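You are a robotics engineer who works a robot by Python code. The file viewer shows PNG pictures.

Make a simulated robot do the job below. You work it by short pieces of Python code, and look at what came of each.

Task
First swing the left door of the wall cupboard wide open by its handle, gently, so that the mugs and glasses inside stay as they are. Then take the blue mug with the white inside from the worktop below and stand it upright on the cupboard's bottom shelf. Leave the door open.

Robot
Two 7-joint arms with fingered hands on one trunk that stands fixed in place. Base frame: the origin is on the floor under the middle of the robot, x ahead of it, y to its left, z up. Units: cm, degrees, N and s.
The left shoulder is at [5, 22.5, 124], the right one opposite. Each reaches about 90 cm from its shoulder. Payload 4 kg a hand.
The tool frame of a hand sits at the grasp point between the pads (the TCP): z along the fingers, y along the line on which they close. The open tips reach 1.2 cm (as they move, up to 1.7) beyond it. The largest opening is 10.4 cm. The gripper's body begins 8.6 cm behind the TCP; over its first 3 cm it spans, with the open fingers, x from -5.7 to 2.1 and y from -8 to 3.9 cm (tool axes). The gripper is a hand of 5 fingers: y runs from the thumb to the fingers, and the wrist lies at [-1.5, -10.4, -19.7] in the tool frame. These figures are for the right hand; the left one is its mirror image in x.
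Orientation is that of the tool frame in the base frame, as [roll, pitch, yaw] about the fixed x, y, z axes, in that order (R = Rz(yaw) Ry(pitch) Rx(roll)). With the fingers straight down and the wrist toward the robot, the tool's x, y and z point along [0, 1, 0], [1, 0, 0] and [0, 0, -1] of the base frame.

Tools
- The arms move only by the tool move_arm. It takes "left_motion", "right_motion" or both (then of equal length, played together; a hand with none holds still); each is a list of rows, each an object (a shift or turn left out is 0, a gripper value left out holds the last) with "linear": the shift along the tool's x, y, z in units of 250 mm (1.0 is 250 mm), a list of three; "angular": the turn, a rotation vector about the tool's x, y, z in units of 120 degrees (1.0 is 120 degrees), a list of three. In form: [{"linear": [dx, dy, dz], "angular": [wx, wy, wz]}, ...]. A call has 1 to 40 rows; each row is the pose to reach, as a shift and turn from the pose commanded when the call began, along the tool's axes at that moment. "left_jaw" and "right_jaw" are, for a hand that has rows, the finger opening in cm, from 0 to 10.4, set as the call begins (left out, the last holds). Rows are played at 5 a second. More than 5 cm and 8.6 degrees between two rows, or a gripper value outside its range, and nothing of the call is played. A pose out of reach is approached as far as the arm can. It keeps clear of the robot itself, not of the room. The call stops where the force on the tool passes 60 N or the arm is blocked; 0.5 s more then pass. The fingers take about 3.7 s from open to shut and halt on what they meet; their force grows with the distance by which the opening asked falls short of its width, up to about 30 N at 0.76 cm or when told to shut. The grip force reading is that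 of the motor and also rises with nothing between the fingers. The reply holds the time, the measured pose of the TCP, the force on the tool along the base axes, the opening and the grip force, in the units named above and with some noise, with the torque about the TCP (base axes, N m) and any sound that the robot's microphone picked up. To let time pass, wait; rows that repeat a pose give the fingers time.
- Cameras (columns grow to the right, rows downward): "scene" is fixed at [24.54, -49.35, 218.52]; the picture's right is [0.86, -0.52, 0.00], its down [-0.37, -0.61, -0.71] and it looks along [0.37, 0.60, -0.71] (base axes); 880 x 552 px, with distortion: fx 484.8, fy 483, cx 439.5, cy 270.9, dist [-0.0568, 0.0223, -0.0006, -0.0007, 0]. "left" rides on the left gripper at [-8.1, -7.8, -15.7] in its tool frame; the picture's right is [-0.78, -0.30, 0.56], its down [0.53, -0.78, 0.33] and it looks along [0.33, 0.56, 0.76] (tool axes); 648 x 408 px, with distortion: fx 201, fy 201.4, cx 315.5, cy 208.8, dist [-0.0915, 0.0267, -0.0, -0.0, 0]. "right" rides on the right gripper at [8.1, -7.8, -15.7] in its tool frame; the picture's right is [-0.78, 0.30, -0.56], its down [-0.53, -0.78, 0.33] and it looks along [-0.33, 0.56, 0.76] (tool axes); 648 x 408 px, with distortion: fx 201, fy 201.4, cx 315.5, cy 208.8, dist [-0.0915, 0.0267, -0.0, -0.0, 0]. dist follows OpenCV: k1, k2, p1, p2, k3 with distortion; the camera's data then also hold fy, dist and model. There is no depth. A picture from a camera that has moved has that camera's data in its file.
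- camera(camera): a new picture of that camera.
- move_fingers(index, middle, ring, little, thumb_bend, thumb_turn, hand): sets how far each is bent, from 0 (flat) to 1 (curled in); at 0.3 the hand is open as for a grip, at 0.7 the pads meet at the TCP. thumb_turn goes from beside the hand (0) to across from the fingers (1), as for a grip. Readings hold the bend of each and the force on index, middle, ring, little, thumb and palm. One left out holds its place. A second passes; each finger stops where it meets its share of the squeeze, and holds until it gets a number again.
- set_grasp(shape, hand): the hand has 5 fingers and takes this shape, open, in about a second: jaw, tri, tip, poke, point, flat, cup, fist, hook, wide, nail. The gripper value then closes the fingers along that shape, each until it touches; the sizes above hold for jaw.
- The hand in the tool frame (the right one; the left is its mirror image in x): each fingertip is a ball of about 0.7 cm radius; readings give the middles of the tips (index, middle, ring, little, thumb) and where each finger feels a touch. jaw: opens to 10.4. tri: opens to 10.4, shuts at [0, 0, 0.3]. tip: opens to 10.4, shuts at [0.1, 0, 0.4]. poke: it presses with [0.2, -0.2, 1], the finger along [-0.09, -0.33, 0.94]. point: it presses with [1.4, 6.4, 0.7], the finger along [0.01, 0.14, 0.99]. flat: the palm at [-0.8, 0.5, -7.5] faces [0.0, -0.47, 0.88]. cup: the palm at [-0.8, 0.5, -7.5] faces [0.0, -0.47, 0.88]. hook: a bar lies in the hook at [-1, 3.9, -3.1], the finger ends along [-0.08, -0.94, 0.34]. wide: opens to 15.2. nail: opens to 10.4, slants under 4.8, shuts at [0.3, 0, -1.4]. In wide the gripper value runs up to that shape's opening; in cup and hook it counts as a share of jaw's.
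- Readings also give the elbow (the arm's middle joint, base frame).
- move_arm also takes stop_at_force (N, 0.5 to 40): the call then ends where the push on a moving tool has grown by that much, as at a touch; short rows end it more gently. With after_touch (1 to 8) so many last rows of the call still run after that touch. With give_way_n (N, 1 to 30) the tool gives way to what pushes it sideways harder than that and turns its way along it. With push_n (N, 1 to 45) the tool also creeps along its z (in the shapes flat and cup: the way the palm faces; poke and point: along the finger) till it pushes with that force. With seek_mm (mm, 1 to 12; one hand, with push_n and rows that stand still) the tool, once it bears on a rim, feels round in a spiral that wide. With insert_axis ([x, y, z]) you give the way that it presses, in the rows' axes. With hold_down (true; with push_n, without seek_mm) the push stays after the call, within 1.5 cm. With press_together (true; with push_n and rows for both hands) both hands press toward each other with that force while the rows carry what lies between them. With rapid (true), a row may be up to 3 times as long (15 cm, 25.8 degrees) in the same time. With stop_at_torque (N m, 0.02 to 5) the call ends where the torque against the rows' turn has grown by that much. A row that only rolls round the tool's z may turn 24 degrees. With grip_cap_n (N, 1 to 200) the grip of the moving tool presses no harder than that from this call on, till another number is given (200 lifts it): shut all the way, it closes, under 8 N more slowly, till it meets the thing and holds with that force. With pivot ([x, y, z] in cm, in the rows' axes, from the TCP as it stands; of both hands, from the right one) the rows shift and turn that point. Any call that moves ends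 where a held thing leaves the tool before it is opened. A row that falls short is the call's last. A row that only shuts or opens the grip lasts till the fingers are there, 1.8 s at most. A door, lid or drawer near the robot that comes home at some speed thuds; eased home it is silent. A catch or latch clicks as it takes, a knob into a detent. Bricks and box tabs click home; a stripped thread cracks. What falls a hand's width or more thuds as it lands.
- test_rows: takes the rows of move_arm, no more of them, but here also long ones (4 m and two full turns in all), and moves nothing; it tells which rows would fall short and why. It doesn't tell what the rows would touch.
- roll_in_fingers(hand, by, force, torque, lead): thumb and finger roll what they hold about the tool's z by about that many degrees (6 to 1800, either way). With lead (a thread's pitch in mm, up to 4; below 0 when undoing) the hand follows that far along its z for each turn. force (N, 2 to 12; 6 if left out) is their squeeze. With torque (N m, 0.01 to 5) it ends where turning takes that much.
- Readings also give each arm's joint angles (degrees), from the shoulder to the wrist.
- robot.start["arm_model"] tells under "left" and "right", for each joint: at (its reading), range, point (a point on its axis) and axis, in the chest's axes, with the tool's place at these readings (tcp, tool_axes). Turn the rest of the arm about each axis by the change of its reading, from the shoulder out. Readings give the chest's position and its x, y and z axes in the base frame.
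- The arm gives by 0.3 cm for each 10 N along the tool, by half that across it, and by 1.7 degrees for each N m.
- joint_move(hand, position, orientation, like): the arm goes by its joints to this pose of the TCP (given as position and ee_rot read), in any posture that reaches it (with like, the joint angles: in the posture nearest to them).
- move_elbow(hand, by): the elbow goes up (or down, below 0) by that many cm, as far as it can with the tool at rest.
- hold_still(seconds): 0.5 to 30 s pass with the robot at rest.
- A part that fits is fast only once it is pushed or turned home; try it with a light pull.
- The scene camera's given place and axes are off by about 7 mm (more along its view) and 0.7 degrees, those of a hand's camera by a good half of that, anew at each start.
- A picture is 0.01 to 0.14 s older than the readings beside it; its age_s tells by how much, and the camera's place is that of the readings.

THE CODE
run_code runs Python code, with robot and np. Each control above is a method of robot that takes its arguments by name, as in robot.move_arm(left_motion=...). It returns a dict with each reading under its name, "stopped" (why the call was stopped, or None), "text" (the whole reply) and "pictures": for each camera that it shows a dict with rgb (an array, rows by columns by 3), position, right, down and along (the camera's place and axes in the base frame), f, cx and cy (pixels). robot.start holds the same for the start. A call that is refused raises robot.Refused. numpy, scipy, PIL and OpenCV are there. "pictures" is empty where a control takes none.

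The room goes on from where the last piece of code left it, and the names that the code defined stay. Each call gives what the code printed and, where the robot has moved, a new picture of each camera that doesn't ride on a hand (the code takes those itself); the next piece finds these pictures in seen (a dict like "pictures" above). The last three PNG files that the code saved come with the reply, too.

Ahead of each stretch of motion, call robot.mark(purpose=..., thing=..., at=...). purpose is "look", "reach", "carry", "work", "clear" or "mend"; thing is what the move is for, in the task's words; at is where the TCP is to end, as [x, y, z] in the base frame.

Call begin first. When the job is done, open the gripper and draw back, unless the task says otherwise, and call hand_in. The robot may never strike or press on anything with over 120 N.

Request:
begin()

```text
The code runs in /workdir/runs/start0.
clock: 0.0
left_position: [36.87, 27.73, 164.2]
left_ee_rot: [179.9, 0.0, 99.2]
left_wrist_force: [-0.1, -0.1, -1.2]
left_wrist_torque: [0.0, 0.02, 0.02]
left_width: 10.37
left_gripper_force: 0.1
left_shape: jaw
left_bend: [0.3, 0.3, 0.3, 0.3, 0.3, 0.97]
left_finger forces: [0.0, 0.0, 0.0, 0.1, 0.1, 0.0]
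left_fingertips: [[-0.58, 5.78, 0.29], [1.04, 5.9, 0.46], [2.78, 6.0, -0.01], [4.31, 5.69, -1.89], [-0.02, -5.86, 0.18]]
left_joint angles: [169.5, 26.3, -113.3, 48.0, 114.5, -115.2, 25.2]
left_elbow: [11.44, 36.4, 155.49]
right_position: [37.59, -10.69, 162.18]
right_ee_rot: [179.9, 0.0, 99.2]
right_wrist_force: [0.1, 0.2, 0.7]
right_wrist_torque: [-0.02, -0.02, -0.01]
right_width: 10.36
right_gripper_force: 0.1
right_shape: jaw
right_bend: [0.3, 0.3, 0.3, 0.3, 0.3, 0.97]
right_finger forces: [0.0, 0.0, 0.0, 0.1, 0.0, 0.0]
right_fingertips: [[0.63, 5.81, 0.27], [-1.12, 5.94, 0.38], [-2.8, 5.92, -0.02], [-4.31, 5.68, -1.92], [-0.05, -5.84, 0.16]]
right_joint angles: [155.5, 17.8, -82.5, 53.3, 108.6, -115.2, 35.7]
right_elbow: [18.87, -31.48, 154.91]
chest position: [0.02, -0.04, 124.02]
chest axes: [[1.0, 0.0, 0.0], [0.0, 1.0, 0.0], [0.0, 0.0, 1.0]]
at 0 s; pictures: scene
```

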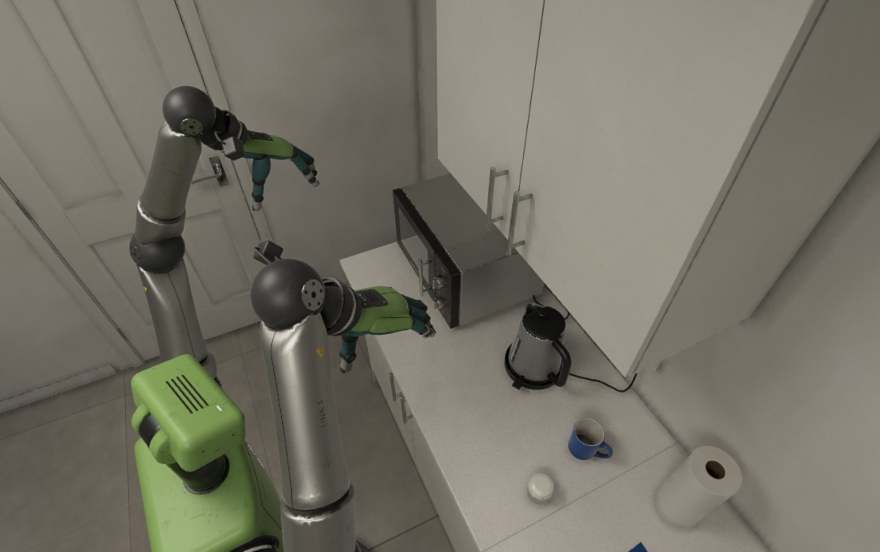

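```python
import numpy as np, cv2, json
from PIL import Image
print(robot.start.keys())
print(json.dumps(robot.start['arm_model'],default=str))
pics={}
for c in ['scene','left','right']:
    r=robot.camera(camera=c)
    p=r['pictures'][c]; pics[c]=p
    print(c,{k:v for k,v in p.items() if k!='rgb'})
    Image.fromarray(p['rgb']).resize((p['rgb'].shape[1]*2,p['rgb'].shape[0]*2),Image.LANCZOS).save(c+'0.png')
P0=dict(pics)
print(r['text'])
```

```text
dict_keys(['stopped', 'text', 'clock', 'left_position', 'left_ee_rot', 'left_wrist_force', 'left_wrist_torque', 'left_width', 'left_gripper_force', 'left_shape', 'left_bend', 'left_finger forces', 'left_fingertips', 'left_joint angles', 'left_elbow', 'right_position', 'right_ee_rot', 'right_wrist_force', 'right_wrist_torque', 'right_width', 'right_gripper_force', 'right_shape', 'right_bend', 'right_finger forces', 'right_fingertips', 'right_joint angles', 'right_elbow', 'chest position', 'chest axes', 'pictures', 'arm_model'])
{"left": {"at": [169.46, 26.26, -113.26, 48.01, 114.5, -115.17, 25.18], "range": [[-66.0, 170.0], [-23.0, 147.0], [-147.0, 147.0], [2.0, 144.0], [-164.0, 164.0], [-115.0, 115.0], [-172.0, 172.0]], "point": [[5.0, 15.5, 0.0], [5.0, 22.5, 0.0], [6.72, 27.14, 9.26], [11.66, 36.34, 31.51], [16.08, 34.75, 41.19], [26.25, 27.65, 59.88], [29.53, 28.18, 55.49]], "axis": [[0.0, -1.0, 0.0], [-0.9831, 0.0, 0.1828], [-0.164, -0.4424, -0.8817], [0.8713, 0.3541, -0.3397], [-0.4535, 0.3164, -0.8332], [-0.1907, -0.9476, -0.2561], [-0.5951, -0.0958, 0.7979]], "slides": [false, false, false, false, false, false, false], "tcp": [36.83, 27.83, 40.17], "tool_axes": [[-0.1595, 0.9872, -0.0004], [0.9872, 0.1595, 0.0012], [0.0013, -0.0002, -1.0]]}, "right": {"at": [155.49, 17.76, -82.47, 53.25, 108.57, -115.17, 35.72], "range":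 [[-66.0, 170.0], [-23.0, 147.0], [-147.0, 147.0], [2.0, 144.0], [-164.0, 164.0], [-115.0, 115.0], [-172.0, 172.0]], "point": [[5.0, -15.5, 0.0], [5.0, -22.5, 0.0], [9.15, -25.7, 9.1], [18.84, -31.29, 30.99], [22.01, -26.84, 40.25], [27.43, -13.96, 57.8], [30.7, -13.43, 53.42]], "axis": [[0.0, -1.0, 0.0], [0.9099, 0.0, -0.4148], [0.395, -0.305, 0.8666], [-0.9187, -0.1248, 0.3748], [0.2413, 0.574, 0.7825], [0.5891, -0.7274, 0.3519], [0.5953, 0.0963, -0.7977]], "slides": [false, false, false, false, false, false, false], "tcp": [37.53, -10.81, 38.1], "tool_axes": [[-0.1594, 0.9872, 0.0002], [0.9872, 0.1594, 0.0016], [0.0015, 0.0004, -1.0]]}}
scene {'position': array([ 24.54, -49.35, 218.52]), 'right': array([ 0.8553, -0.5181,  0.    ]), 'down': array([-0.3674, -0.6064, -0.7052]), 'along': array([ 0.3654,  0.6031, -0.709 ]), 'f': 484.8, 'cx': 439.5, 'cy': 270.9, 'fy': 483.0, 'dist': array([-0.0568,  0.0223, -0.0006, -0.0007,  0.    ]), 'model': 'radial', 'age_s': 0.115}
left {'position': array([ 30.47,  18.47, 179.86]), 'right': array([-0.1684, -0.8139, -0.5561]), 'down': array([-0.8524,  0.4035, -0.3325]), 'along': array([ 0.495 ,  0.418 , -0.7617]), 'f': 201.0, 'cx': 315.5, 'cy': 208.8, 'fy': 201.4, 'dist': array([-0.0915,  0.0267, -0.    , -0.    ,  0.    ]), 'model': 'radial', 'age_s': 0.037}
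right {'position': array([ 28.31,  -4.18, 177.85]), 'right': array([ 0.4149, -0.7182,  0.5585]), 'down': array([-0.6811, -0.6522, -0.3327]), 'along': array([ 0.6032, -0.2424, -0.7598]), 'f': 201.0, 'cx': 315.5, 'cy': 208.8, 'fy': 201.4, 'dist': array([-0.0915,  0.0267, -0.    , -0.    ,  0.    ]), 'model': 'radial', 'age_s': 0.038}
taken
at 0 s; pictures: scene0.png, left0.png, right0.png
```

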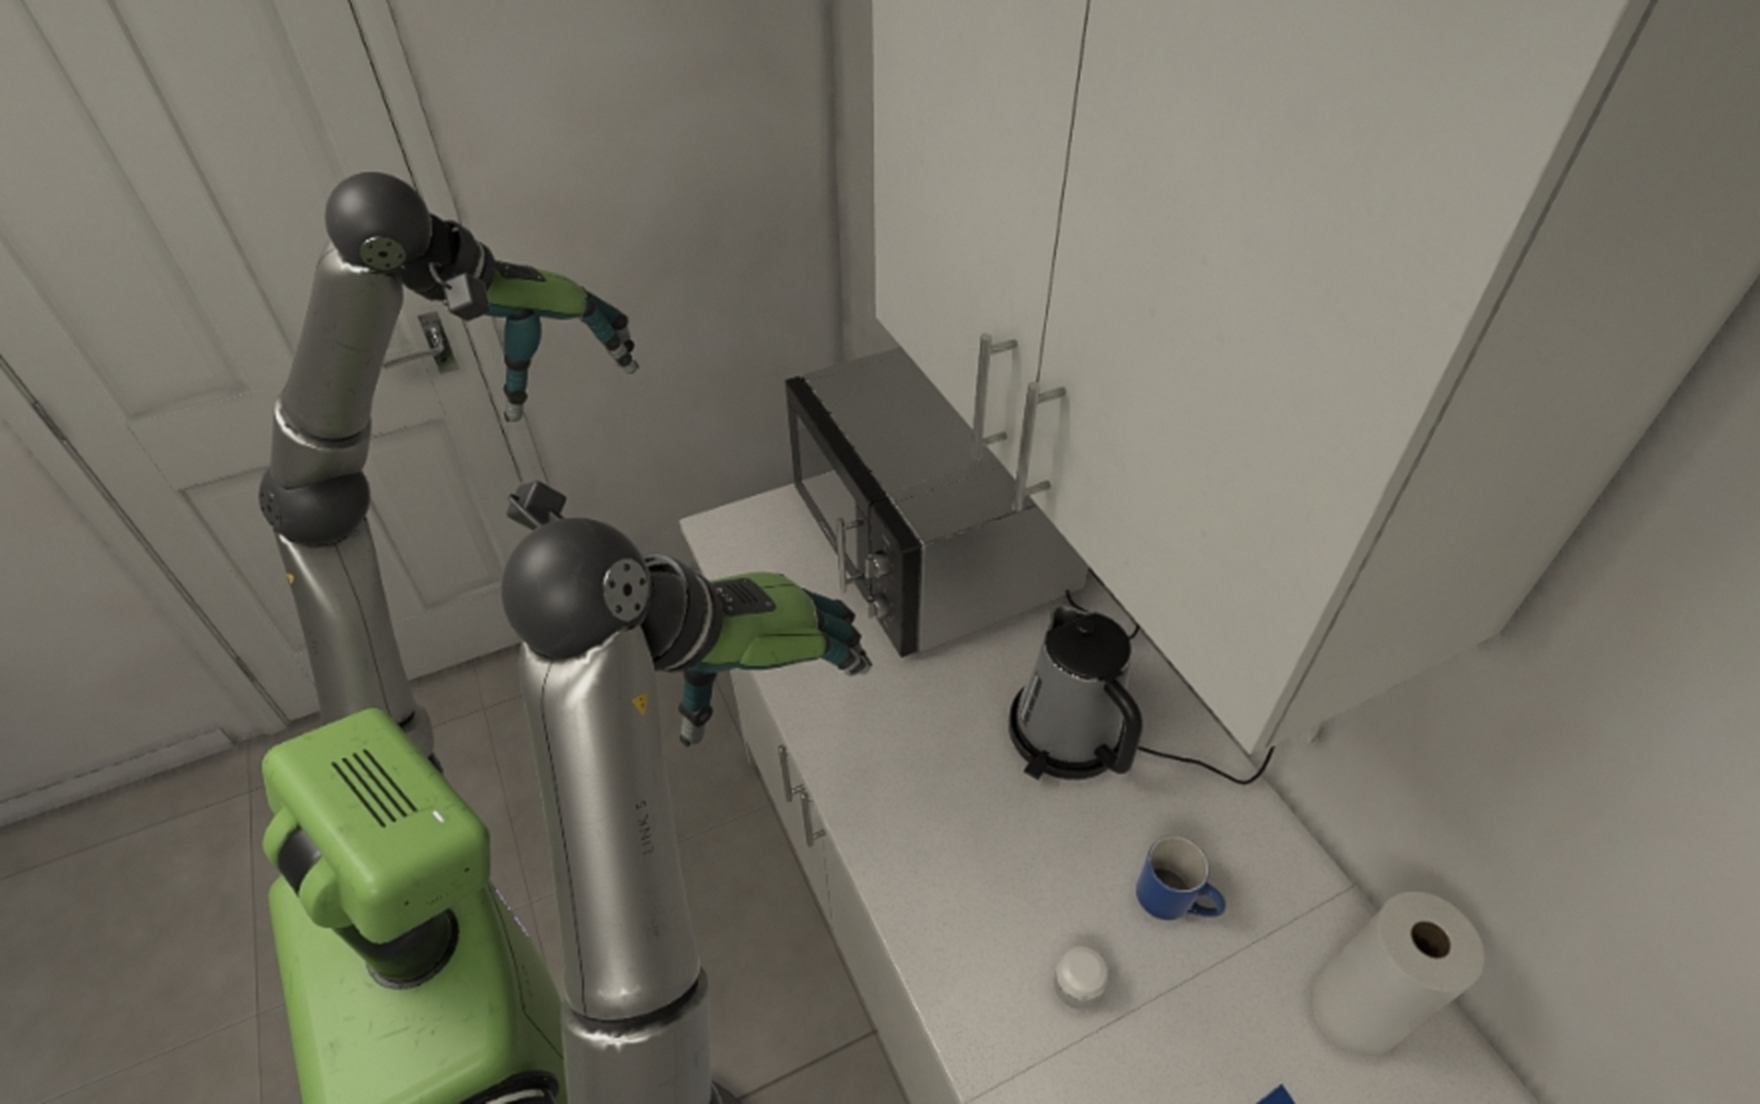

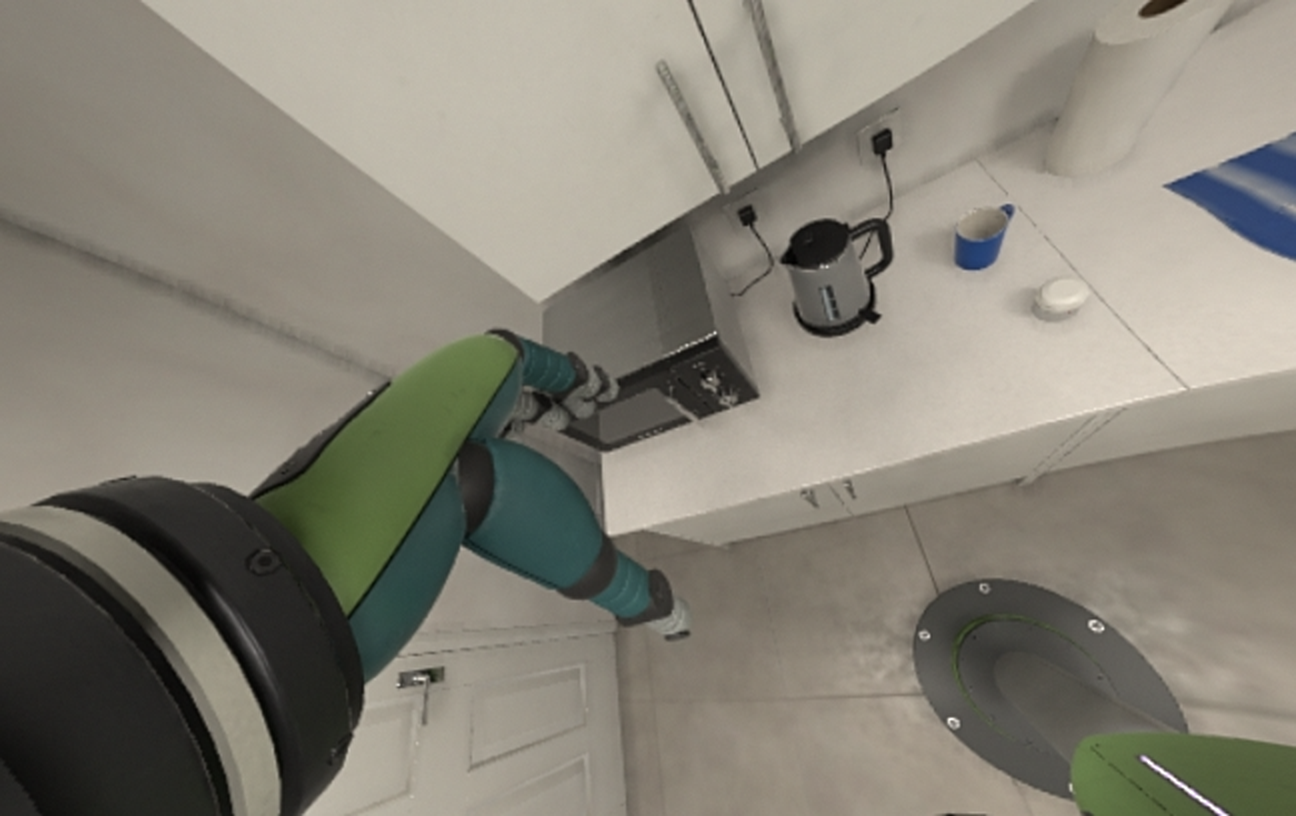

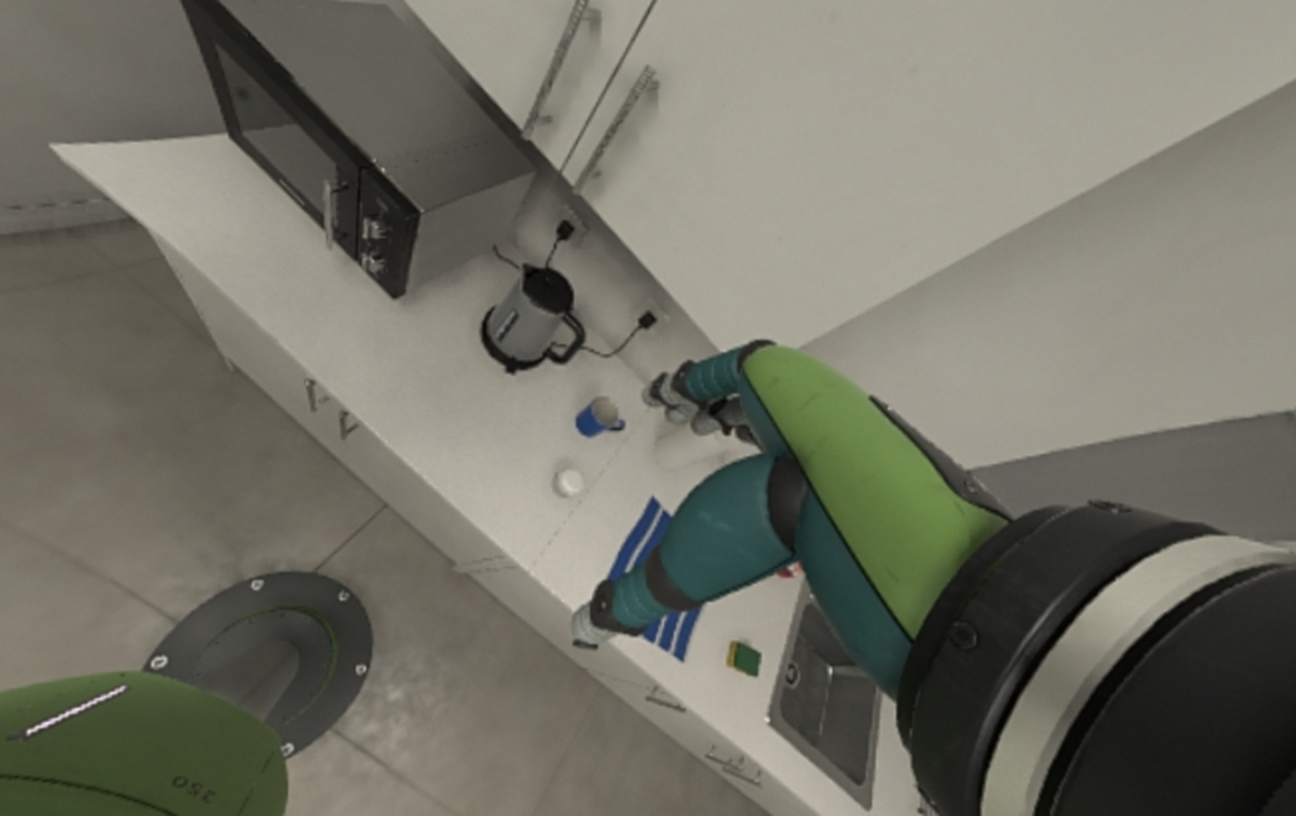

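```python
from scipy.spatial.transform import Rotation as Rot
from scipy.optimize import least_squares
from PIL import ImageDraw
np.set_printoptions(precision=2,suppress=True,linewidth=160)
def Kmat(p): return np.array([[p['f'],0,p['cx']],[0,p['fy'],p['cy']],[0,0,1.]])
def Rc(p): return np.array([p['right'],p['down'],p['along']]).T
def ray(p,uv):
    n=cv2.undistortPointsIter(np.array([[uv]],float),Kmat(p),np.array(p['dist'],float),None,None,(3,100,1e-10))[0,0]
    d=Rc(p)@np.array([n[0],n[1],1]); return np.array(p['position'],float),d/np.linalg.norm(d)
def proj(p,X):
    X=np.atleast_2d(np.array(X,float)); c=(X-p['position'])@Rc(p)
    uv,_=cv2.projectPoints(c,np.zeros(3),np.zeros(3),Kmat(p),np.array(p['dist'],float)); return uv[:,0,:]
def tri(obs):
    A=np.zeros((3,3));b=np.zeros(3)
    for p,uv in obs:
        o,d=ray(p,uv);M=np.eye(3)-np.outer(d,d);A+=M;b+=M@o
    X=np.linalg.solve(A,b)
    return X,[np.round(proj(p,X)[0]-uv,1) for p,uv in obs]
def onz(p,uv,z):
    o,d=ray(p,uv);return o+d*(z-o[2])/d[2]
def crop(p,box,s,name,step=20,pts=None,gain=None):
    x0,y0,x1,y1=box
    a=p['rgb'][y0:y1,x0:x1]
    if gain:
        a=a.astype(float); lo,hi=np.percentile(a,[0.5,99.5]); a=np.clip((a-lo)/(hi-lo)*255,0,255).astype(np.uint8)
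    im=Image.fromarray(a).resize(((x1-x0)*s,(y1-y0)*s),Image.BICUBIC)
    d=ImageDraw.Draw(im)
    for x in range((x0//step+1)*step,x1,step):
        X=(x-x0+.5)*s; d.line([X,0,X,8],fill='red'); d.text((X+2,8),str(x),fill='red')
    for y in range((y0//step+1)*step,y1,step):
        Y=(y-y0+.5)*s; d.line([0,Y,8,Y],fill='red'); d.text((10,Y-5),str(y),fill='red')
        for x in range((x0//step+1)*step,x1,step):
            X=(x-x0+.5)*s; d.ellipse([X-1,Y-1,X+1,Y+1],fill='red')
    if pts is not None:
        for u,v in pts:
            X=(u-x0+.5)*s;Y=(v-y0+.5)*s; d.ellipse([X-1.5,Y-1.5,X+1.5,Y+1.5],fill='lime')
    im.save(name); return im
crop(P0['scene'],(420,140,580,290),7,'a.png',10)
crop(P0['left'],(300,0,440,120),8,'b.png',10)
crop(P0['right'],(230,0,370,120),8,'c.png',10)
```

```text
at 0 s; pictures: a.png, b.png, c.png
```

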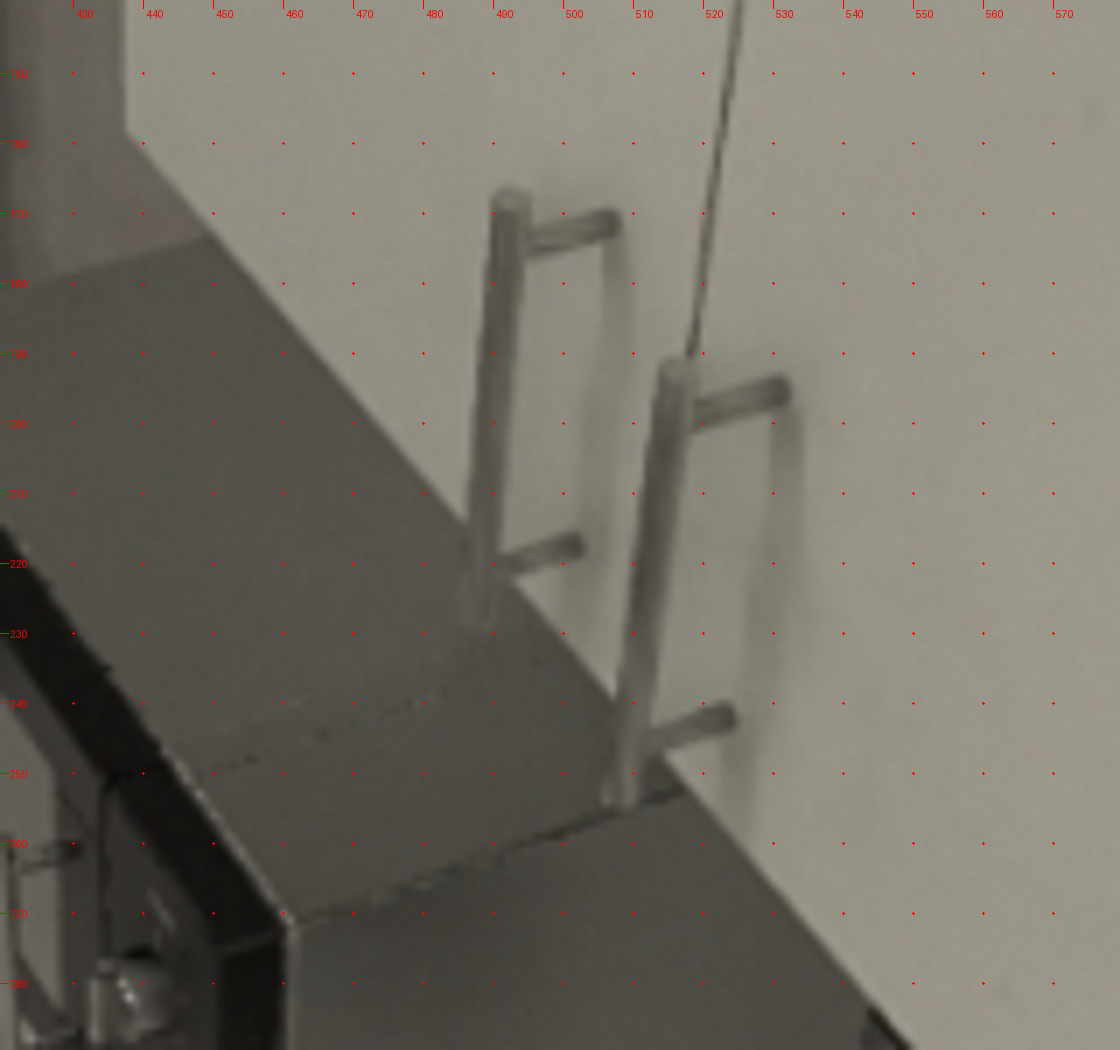

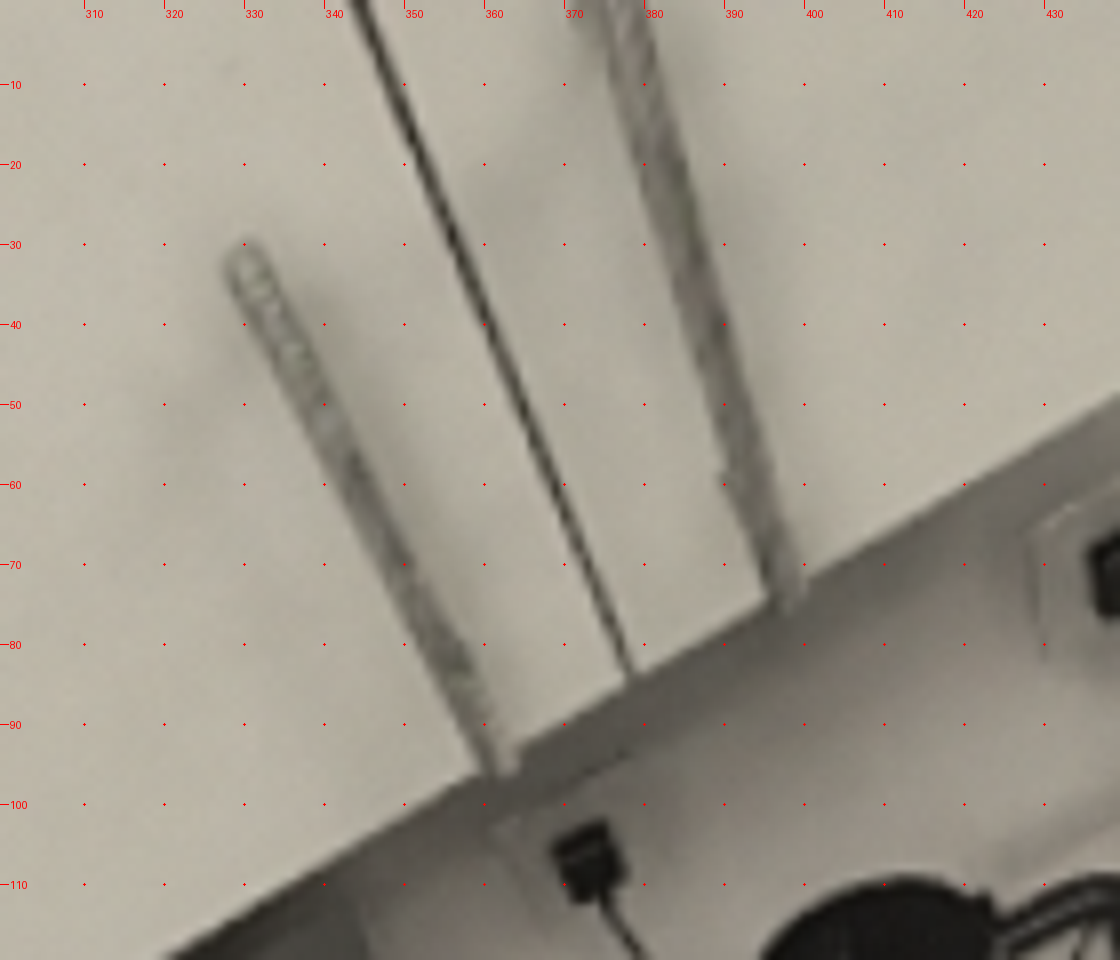

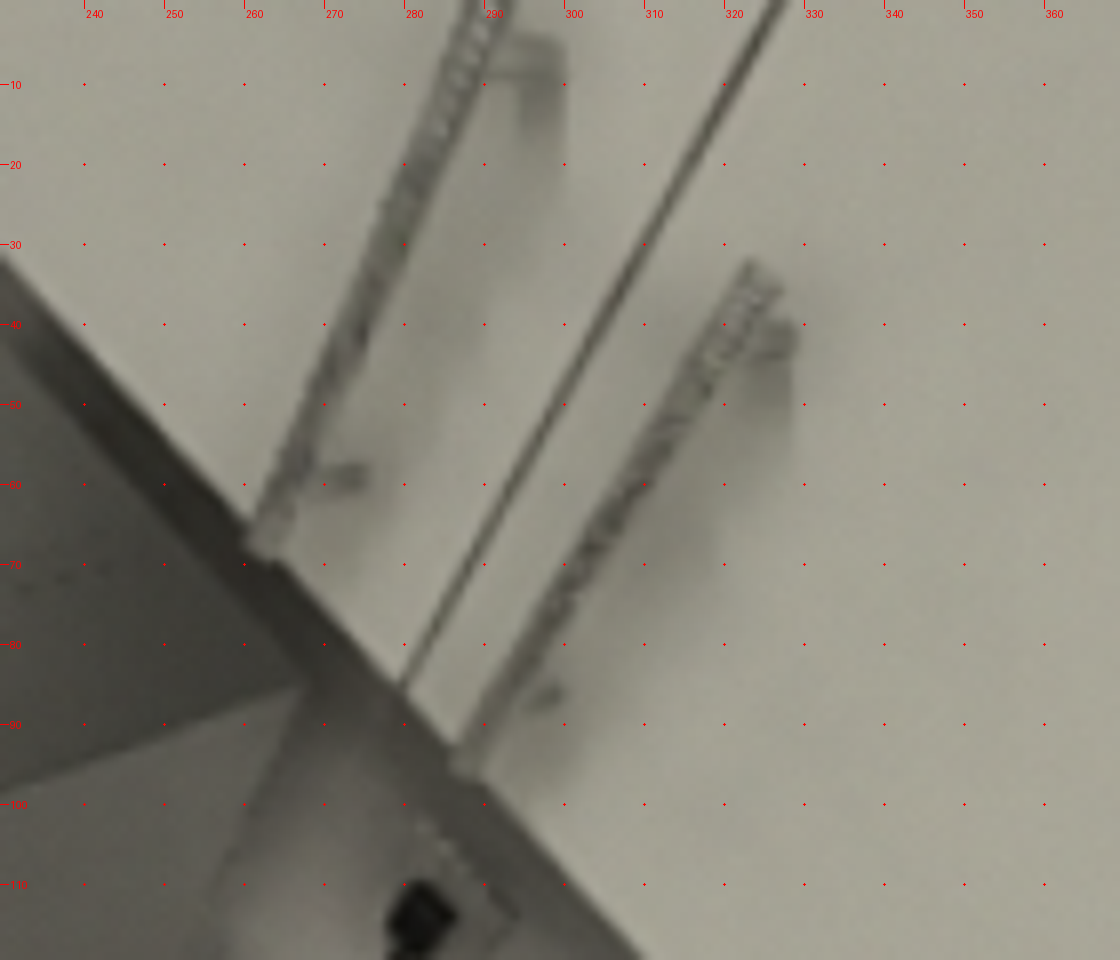

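```python
S,L,Rr=P0['scene'],P0['left'],P0['right']
F={
'Lh_top':[(S,(492.6,168)),(L,(329.8,31))],
'Lh_bot':[(S,(488,228.5)),(L,(362.3,95.5)),(Rr,(262,68))],
'Rh_top':[(S,(516.2,192.5)),(Rr,(325.2,34))],
'Rh_bot':[(S,(508.2,254)),(L,(397.8,75)),(Rr,(287.5,95.5))],
'gap_bot':[(L,(378.7,84.5)),(Rr,(279.5,85.7)),(S,(510,243))],
'Ldoor_corner':[(S,(437.5,158.5)),(L,(270,151))],
'Lpost_top':[(S,(507,171.7)),(Rr,(297.5,6.5))],
'Lpost_bot':[(S,(502,217.5)),(Rr,(273.7,59))],
'Rpost_top':[(S,(531,195.5)),(Rr,(327,42))],
'Rpost_bot':[(S,(523.5,242)),(Rr,(298,86.3))],
'wt_corner':[(S,(339.5,260.5)),(L,(303.5,268)),(Rr,(25,72.3))],
'mw_bot':[(S,(451,328)),(L,(379.5,198.5)),(Rr,(197.5,149))],
'mug_top':[(S,(588.5,431.5)),(L,(490.5,111)),(Rr,(302,205.5))],
'white':[(S,(540.5,485)),(L,(531,147)),(Rr,(284.5,241))],
}
for k,v in F.items(): print(k,*tri(v))
crop(P0['scene'],(510,390,650,520),8,'a.png',10)
crop(P0['left'],(450,70,570,180),9,'b.png',10)
crop(P0['right'],(250,170,350,270),10,'c.png',10)
```

```text
Lh_top [ 78.08  17.9  162.22] [array([-0.2,  3. ]), array([-2.7, -2. ])]
Lh_bot [ 78.46  18.13 144.7 ] [array([-0.6,  5.3]), array([-1.4, -0.3]), array([ 1. , -3.6])]
Rh_top [ 77.65   8.94 161.67] [array([0.9, 3.4]), array([ 0.1, -4.2])]
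Rh_bot [ 77.29   8.71 144.86] [array([-0.4,  4.9]), array([-0.8, -0.9]), array([ 0.1, -3.4])]
gap_bot [ 81.34  13.07 142.65] [array([-1. , -0.7]), array([ 0.3, -3.7]), array([-0.4,  5.5])]
Ldoor_corner [ 86.05  53.35 142.58] [array([-0.1,  3.2]), array([-2.4, -1.2])]
Lpost_top [ 83.04  18.64 159.22] [array([1. , 2.8]), array([-0.3, -4. ])]
Lpost_bot [ 83.01  18.56 146.15] [array([0.6, 4.1]), array([-0.2, -4.2])]
Rpost_top [ 81.49   8.67 159.59] [array([0.8, 3.6]), array([ 0.2, -4.1])]
Rpost_bot [ 81.48   8.75 146.61] [array([0.2, 4.4]), array([ 0.3, -3.9])]
wt_corner [59.03 82.59 89.53] [array([-2.4,  5.9]), array([-0.3, -1.7]), array([-4.7, -7.4])]
mw_bot [76.69 30.86 93.56] [array([-2. ,  5.7]), array([-0.1, -1.8]), array([-1. , -3.7])]
mug_top [ 85.63 -20.88 102.11] [array([-1.9,  5.1]), array([ 0.9, -1.2]), array([-0.1, -2.9])]
white [ 67.73 -24.08  97.88] [array([-3.3,  6. ]), array([ 1.9, -2. ]), array([-0.4, -3.6])]
at 0 s; pictures: a.png, b.png, c.png
```

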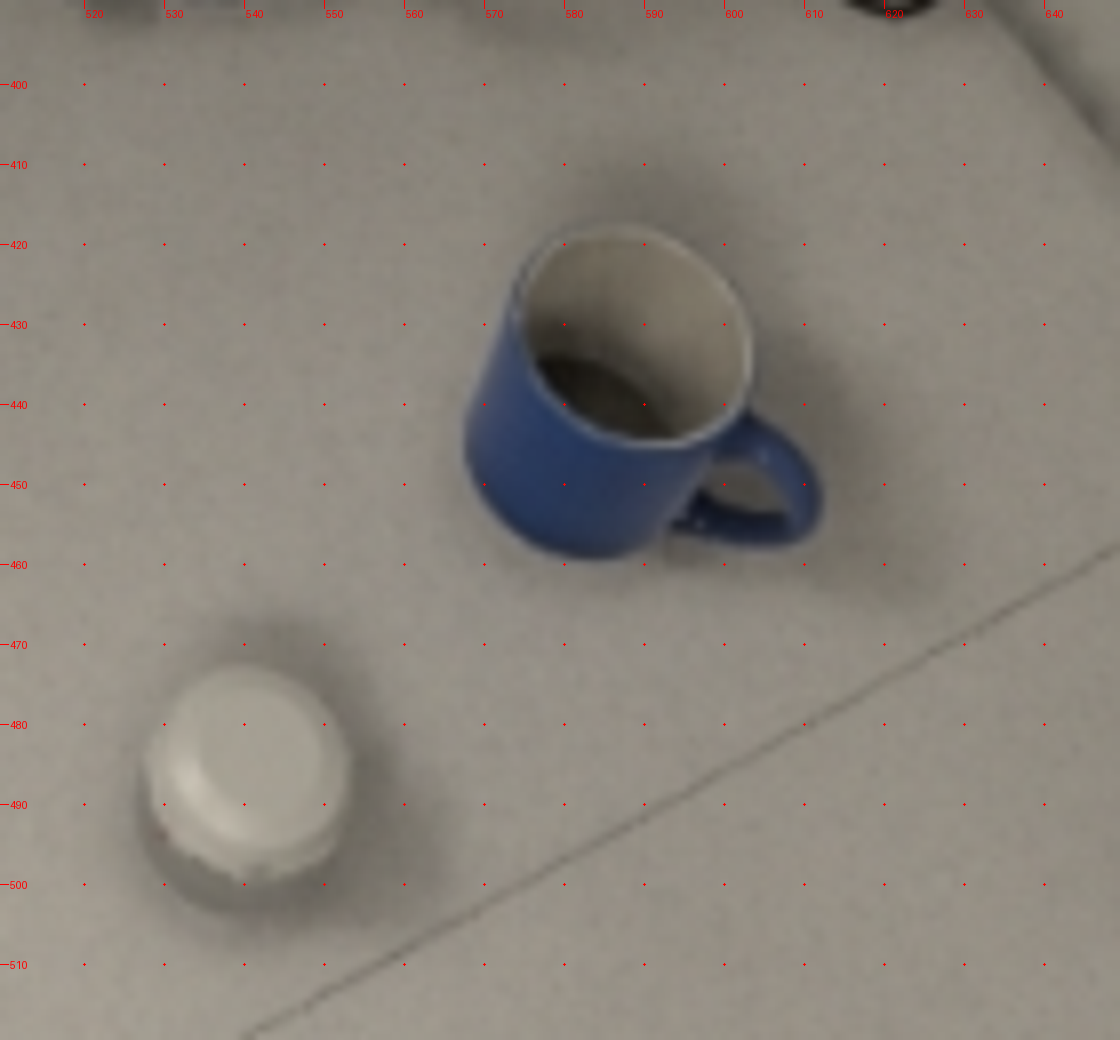

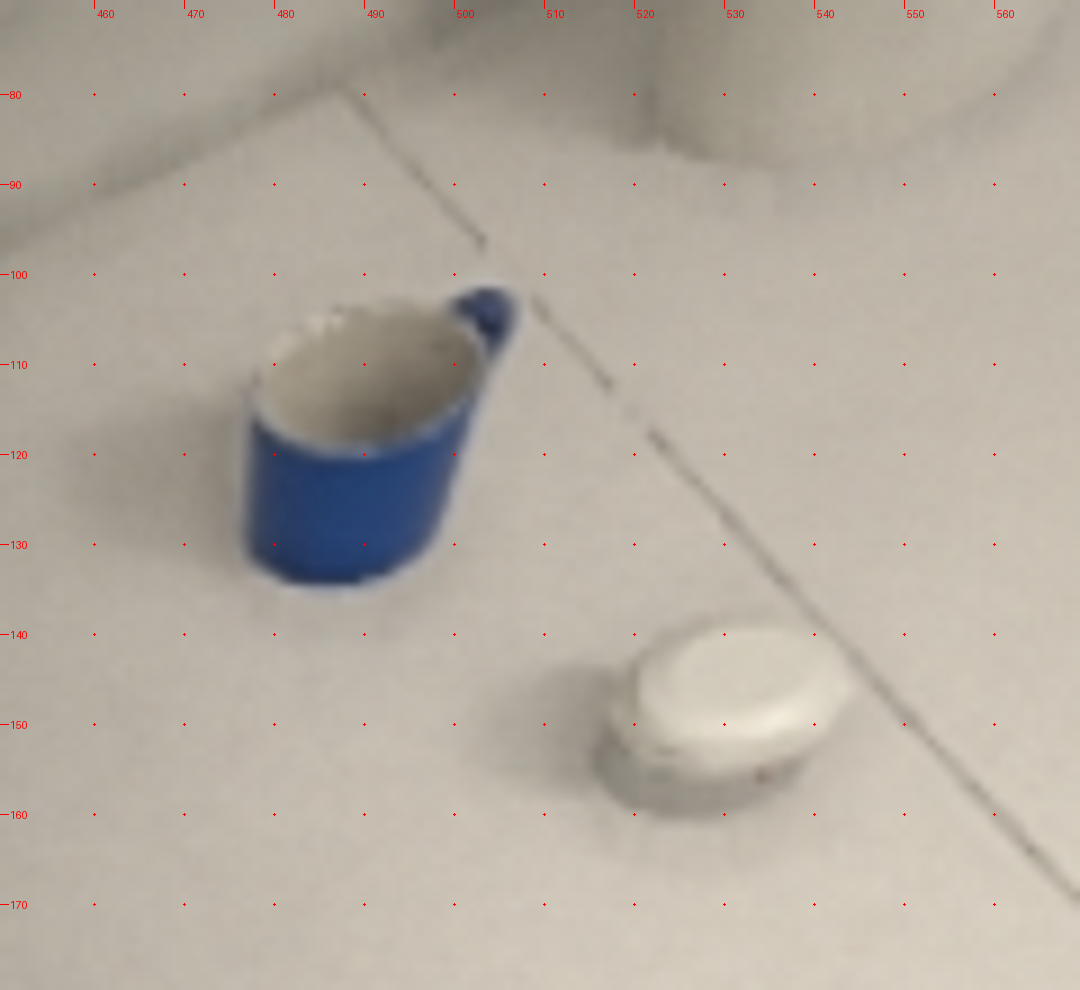

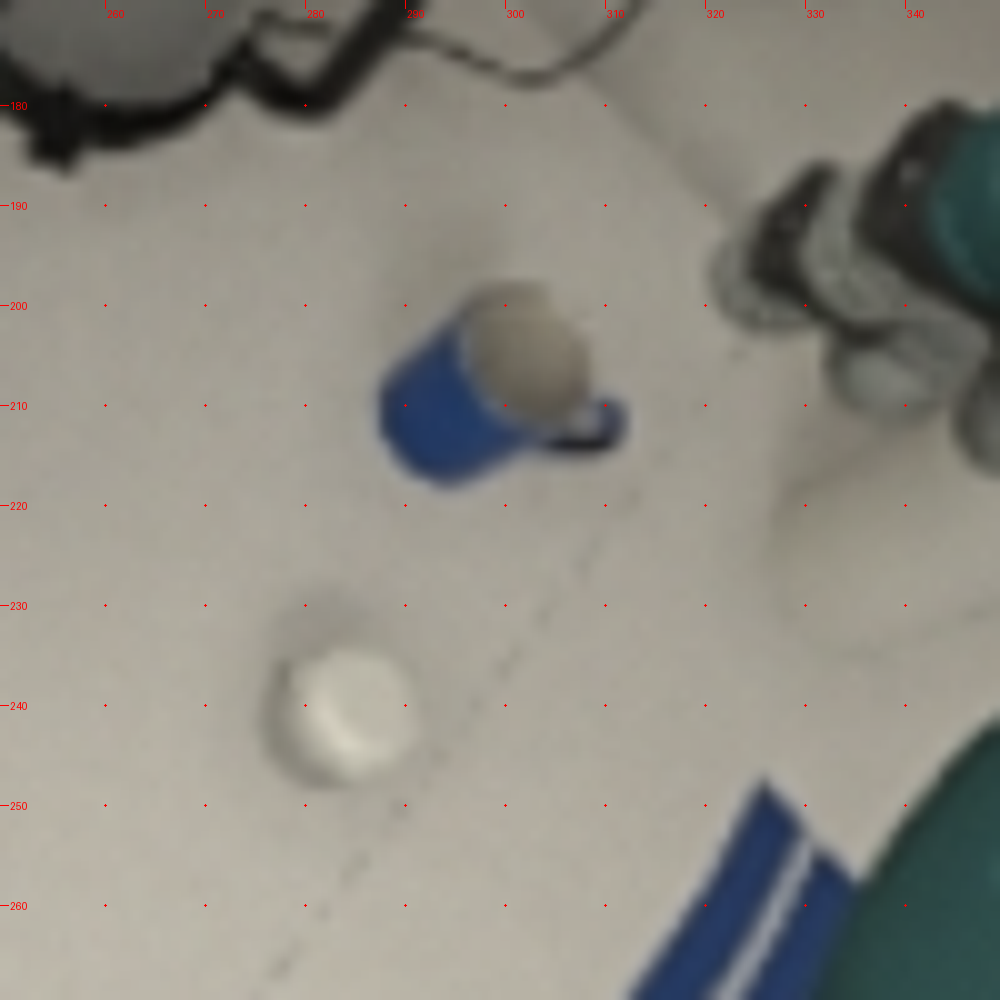

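```python
def avgpic(c,n=6):
    ps=[robot.camera(camera=c)['pictures'][c] for _ in range(n)]
    p=dict(ps[-1]); p['rgb']=np.mean([q['rgb'].astype(float) for q in ps],0).round().astype(np.uint8)
    for k in ['position','right','down','along']: p[k]=np.mean([q[k] for q in ps],0)
    return p
S,L,Rr=[avgpic(c) for c in ['scene','left','right']]
print(L['position'],Rr['position'],L['along'],Rr['along'])
st=robot.start
def pose(r,h): return np.array(r[h+'_position'],float),Rot.from_euler('xyz',r[h+'_ee_rot'],degrees=True).as_matrix()
tips={}
for h in ['left','right']:
    p,R=pose(st,h); tips[h]=p+np.array(st[h+'_fingertips'])@R.T
wr={h:np.array(st['arm_model'][h]['point'][5])+[0,0,124] for h in ['left','right']}
pts=proj(S,np.vstack([tips['left'],tips['right'],wr['left'],wr['right']]))
print(pts)
crop(S,(155,75,335,225),7,'a.png',10,pts)
crop(S,(240,235,450,385),6,'b.png',10,pts)
a=crop(L,(240,160,360,330),6,'c.png',10,proj(L,tips['left']))
b=crop(Rr,(275,160,395,330),6,'c.png',10,proj(Rr,tips['right']))
im=Image.new('RGB',(a.width*2,a.height));im.paste(a,(0,0));im.paste(b,(a.width,0));im.save('c.png')
print(proj(L,tips['left']),proj(Rr,tips['right']))
```

```text
[ 30.47  18.47 179.86] [ 28.31  -4.18 177.85] [ 0.5   0.42 -0.76] [ 0.6  -0.24 -0.76]
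[[310.45 191.95]
 [306.97 188.67]
 [302.53 182.53]
 [295.31 171.63]
 [252.3  215.05]
 [406.5  329.6 ]
 [414.61 336.86]
 [421.69 342.41]
 [426.82 341.86]
 [341.57 376.06]
 [183.82 119.13]
 [281.58 304.31]]
[[306.33 197.74]
 [296.13 205.37]
 [282.21 211.45]
 [261.38 215.51]
 [339.68 309.25]] [[323.18 194.14]
 [334.56 202.23]
 [347.41 209.05]
 [368.23 212.34]
 [290.83 304.5 ]]
at 0 s; pictures: a.png, b.png, c.png
```

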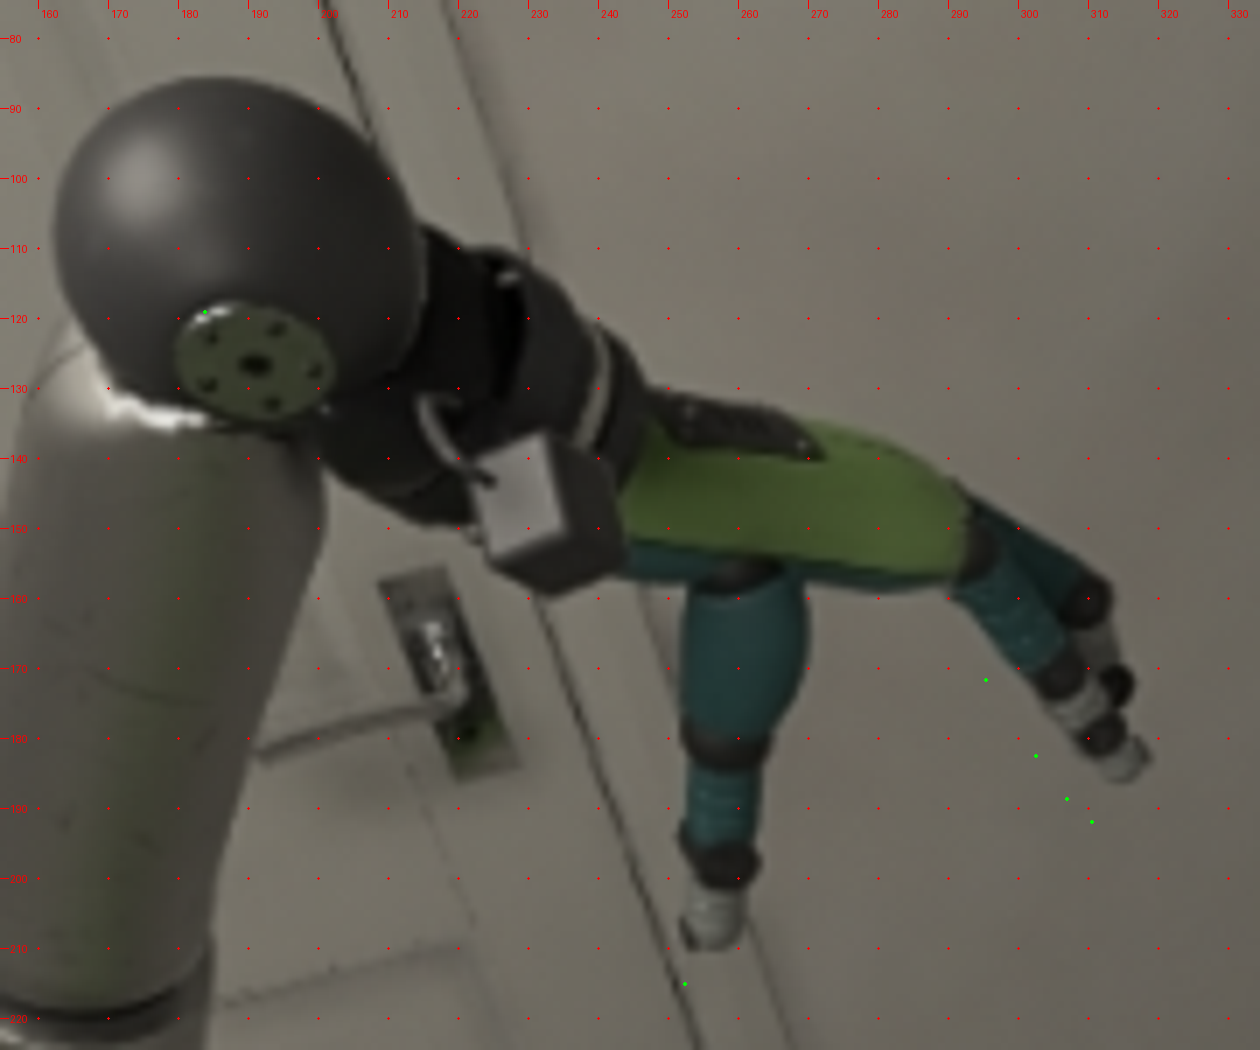

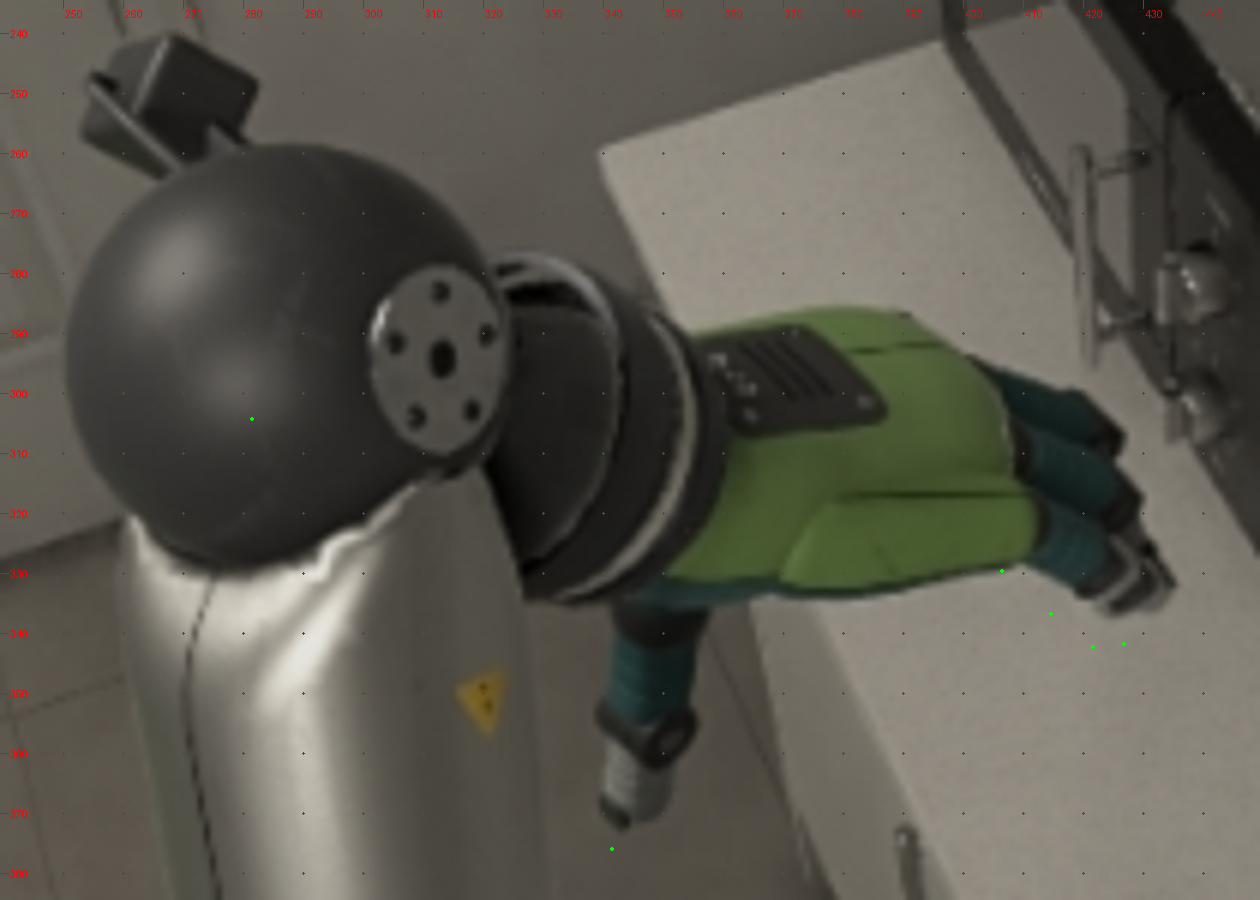

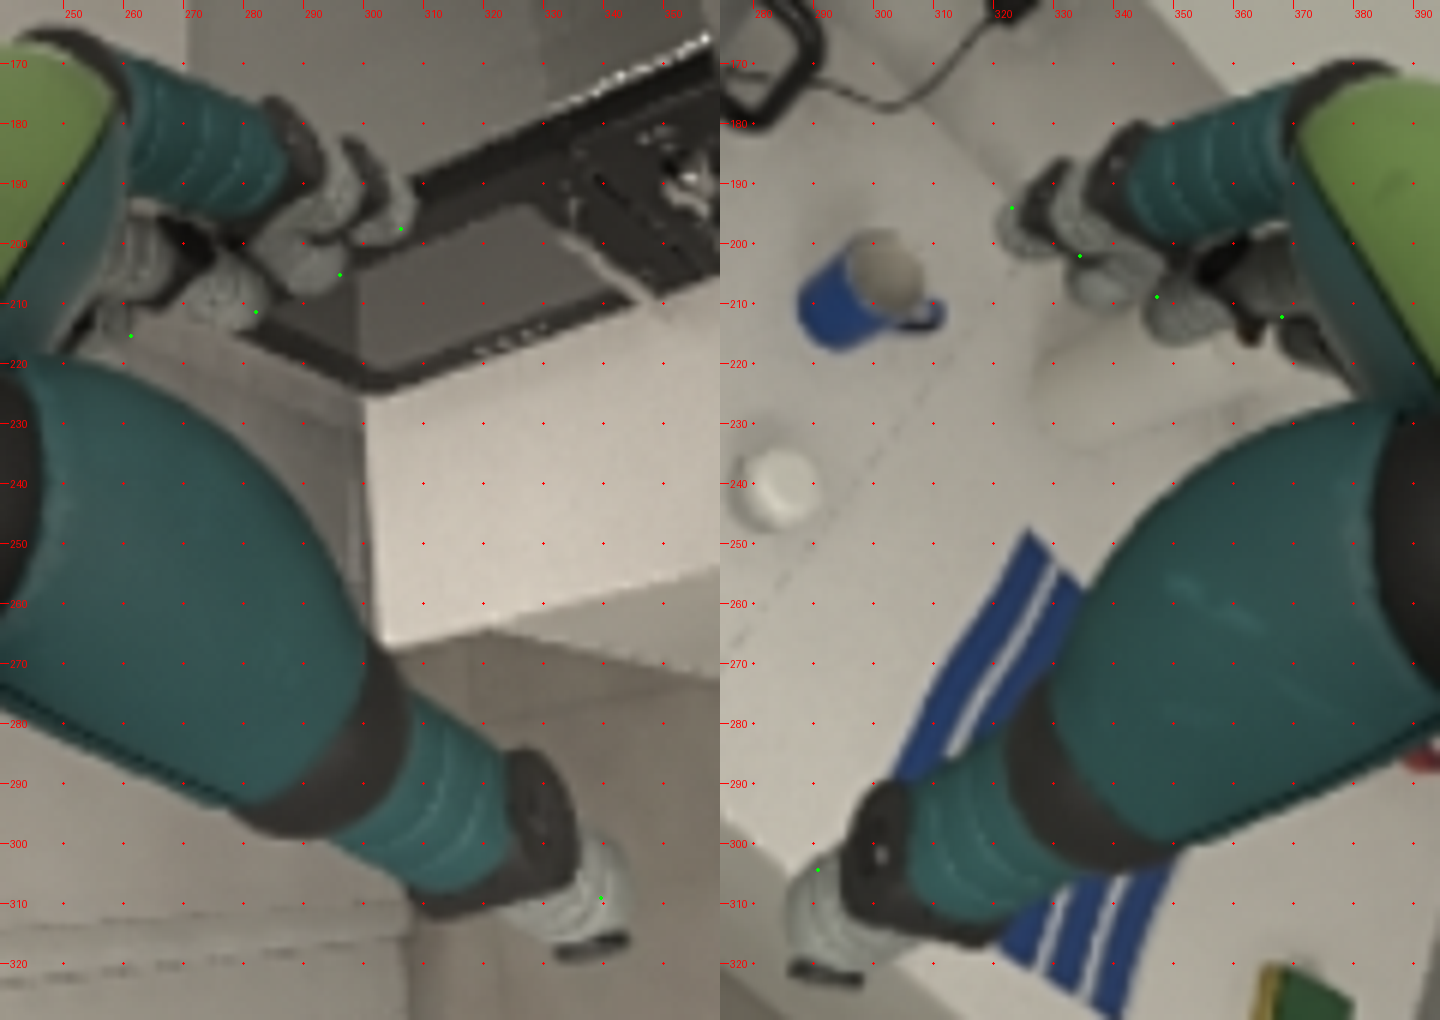

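```python
from scipy.ndimage import map_coordinates, gaussian_filter
def edgepts(p,a,b,n=10,mode='edge',w=4):
    g=gaussian_filter(p['rgb'].astype(float).mean(2),0.6)
    o,da=ray(p,a);_,db=ray(p,b);out=[]
    for t in np.linspace(0,1,n):
        d=da*(1-t)+db*t; d2=da*(1-t-.01)+db*(t+.01)
        u=proj(p,o+d*100)[0];u2=proj(p,o+d2*100)[0];tt=(u2-u)/np.linalg.norm(u2-u);nn=np.array([-tt[1],tt[0]])
        s=np.arange(-w,w+.01,.1)
        prof=np.mean([map_coordinates(g,[u[1]+s*nn[1]+k*tt[1],u[0]+s*nn[0]+k*tt[0]],order=3,mode='nearest') for k in (-2,-1,0,1,2)],0)
        i=np.argmax(np.abs(np.gradient(prof))) if mode=='edge' else np.argmin(prof)
        out.append(u+s[i]*nn)
    return np.array(out)
CAM={'S':S,'L':L,'R':Rr}
LN=[('gap','S',edgepts(S,(543.5,4),(519,186),mode='dark')),
('gap','L',edgepts(L,(345.5,3),(377,80),mode='dark')),
('gap','R',edgepts(Rr,(325,3),(281.5,82),mode='dark')),
('ledge','S',edgepts(S,(436.5,4),(437.5,153))),
('ledge','L',edgepts(L,(75,4),(265,147))),
('redge','S',edgepts(S,(812,4),(628,370),w=3)),
('redge','R',edgepts(Rr,(410,168),(640,42))),
('bot','S',edgepts(S,(441,163),(483,211),n=5)),
('bot','S',edgepts(S,(518,252),(620,371),w=2.5)),
('bot','L',edgepts(L,(275,148),(355,99),n=6,w=2.5)),
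('bot','L',edgepts(L,(405,69),(510,4),n=6)),
('bot','R',edgepts(Rr,(206,4),(256,60),n=5,w=3)),
('bot','R',edgepts(Rr,(294,102),(355,170),n=6,w=3)),
('wf','L',edgepts(L,(330,262),(585,196),n=10,w=2.5)),
('wf','S',edgepts(S,(385,364),(478,546),n=8,w=3)),
('wf','R',edgepts(Rr,(80,120),(280,298),n=10,w=3)),
('wl','S',edgepts(S,(343,259),(393,242),n=5,w=3)),
('wl','R',edgepts(Rr,(32,72),(110,67.5),n=5,w=3)),
('wl','L',edgepts(L,(300.5,230),(302.5,262),n=4,w=3)),
('seam','S',edgepts(S,(487,547),(670,446),n=8,mode='dark',w=3)),
('seam','L',edgepts(L,(490,82),(590,190),n=8,mode='dark',w=3)),
]
for c,nm in zip('SLR','abc'):
    p=CAM[c];crop(p,(0,0,p['rgb'].shape[1],p['rgb'].shape[0]),2,nm+'.png',50,np.vstack([q for _,cc,q in LN if cc==c]))
```

```text
at 0 s; pictures: a.png, b.png, c.png
```

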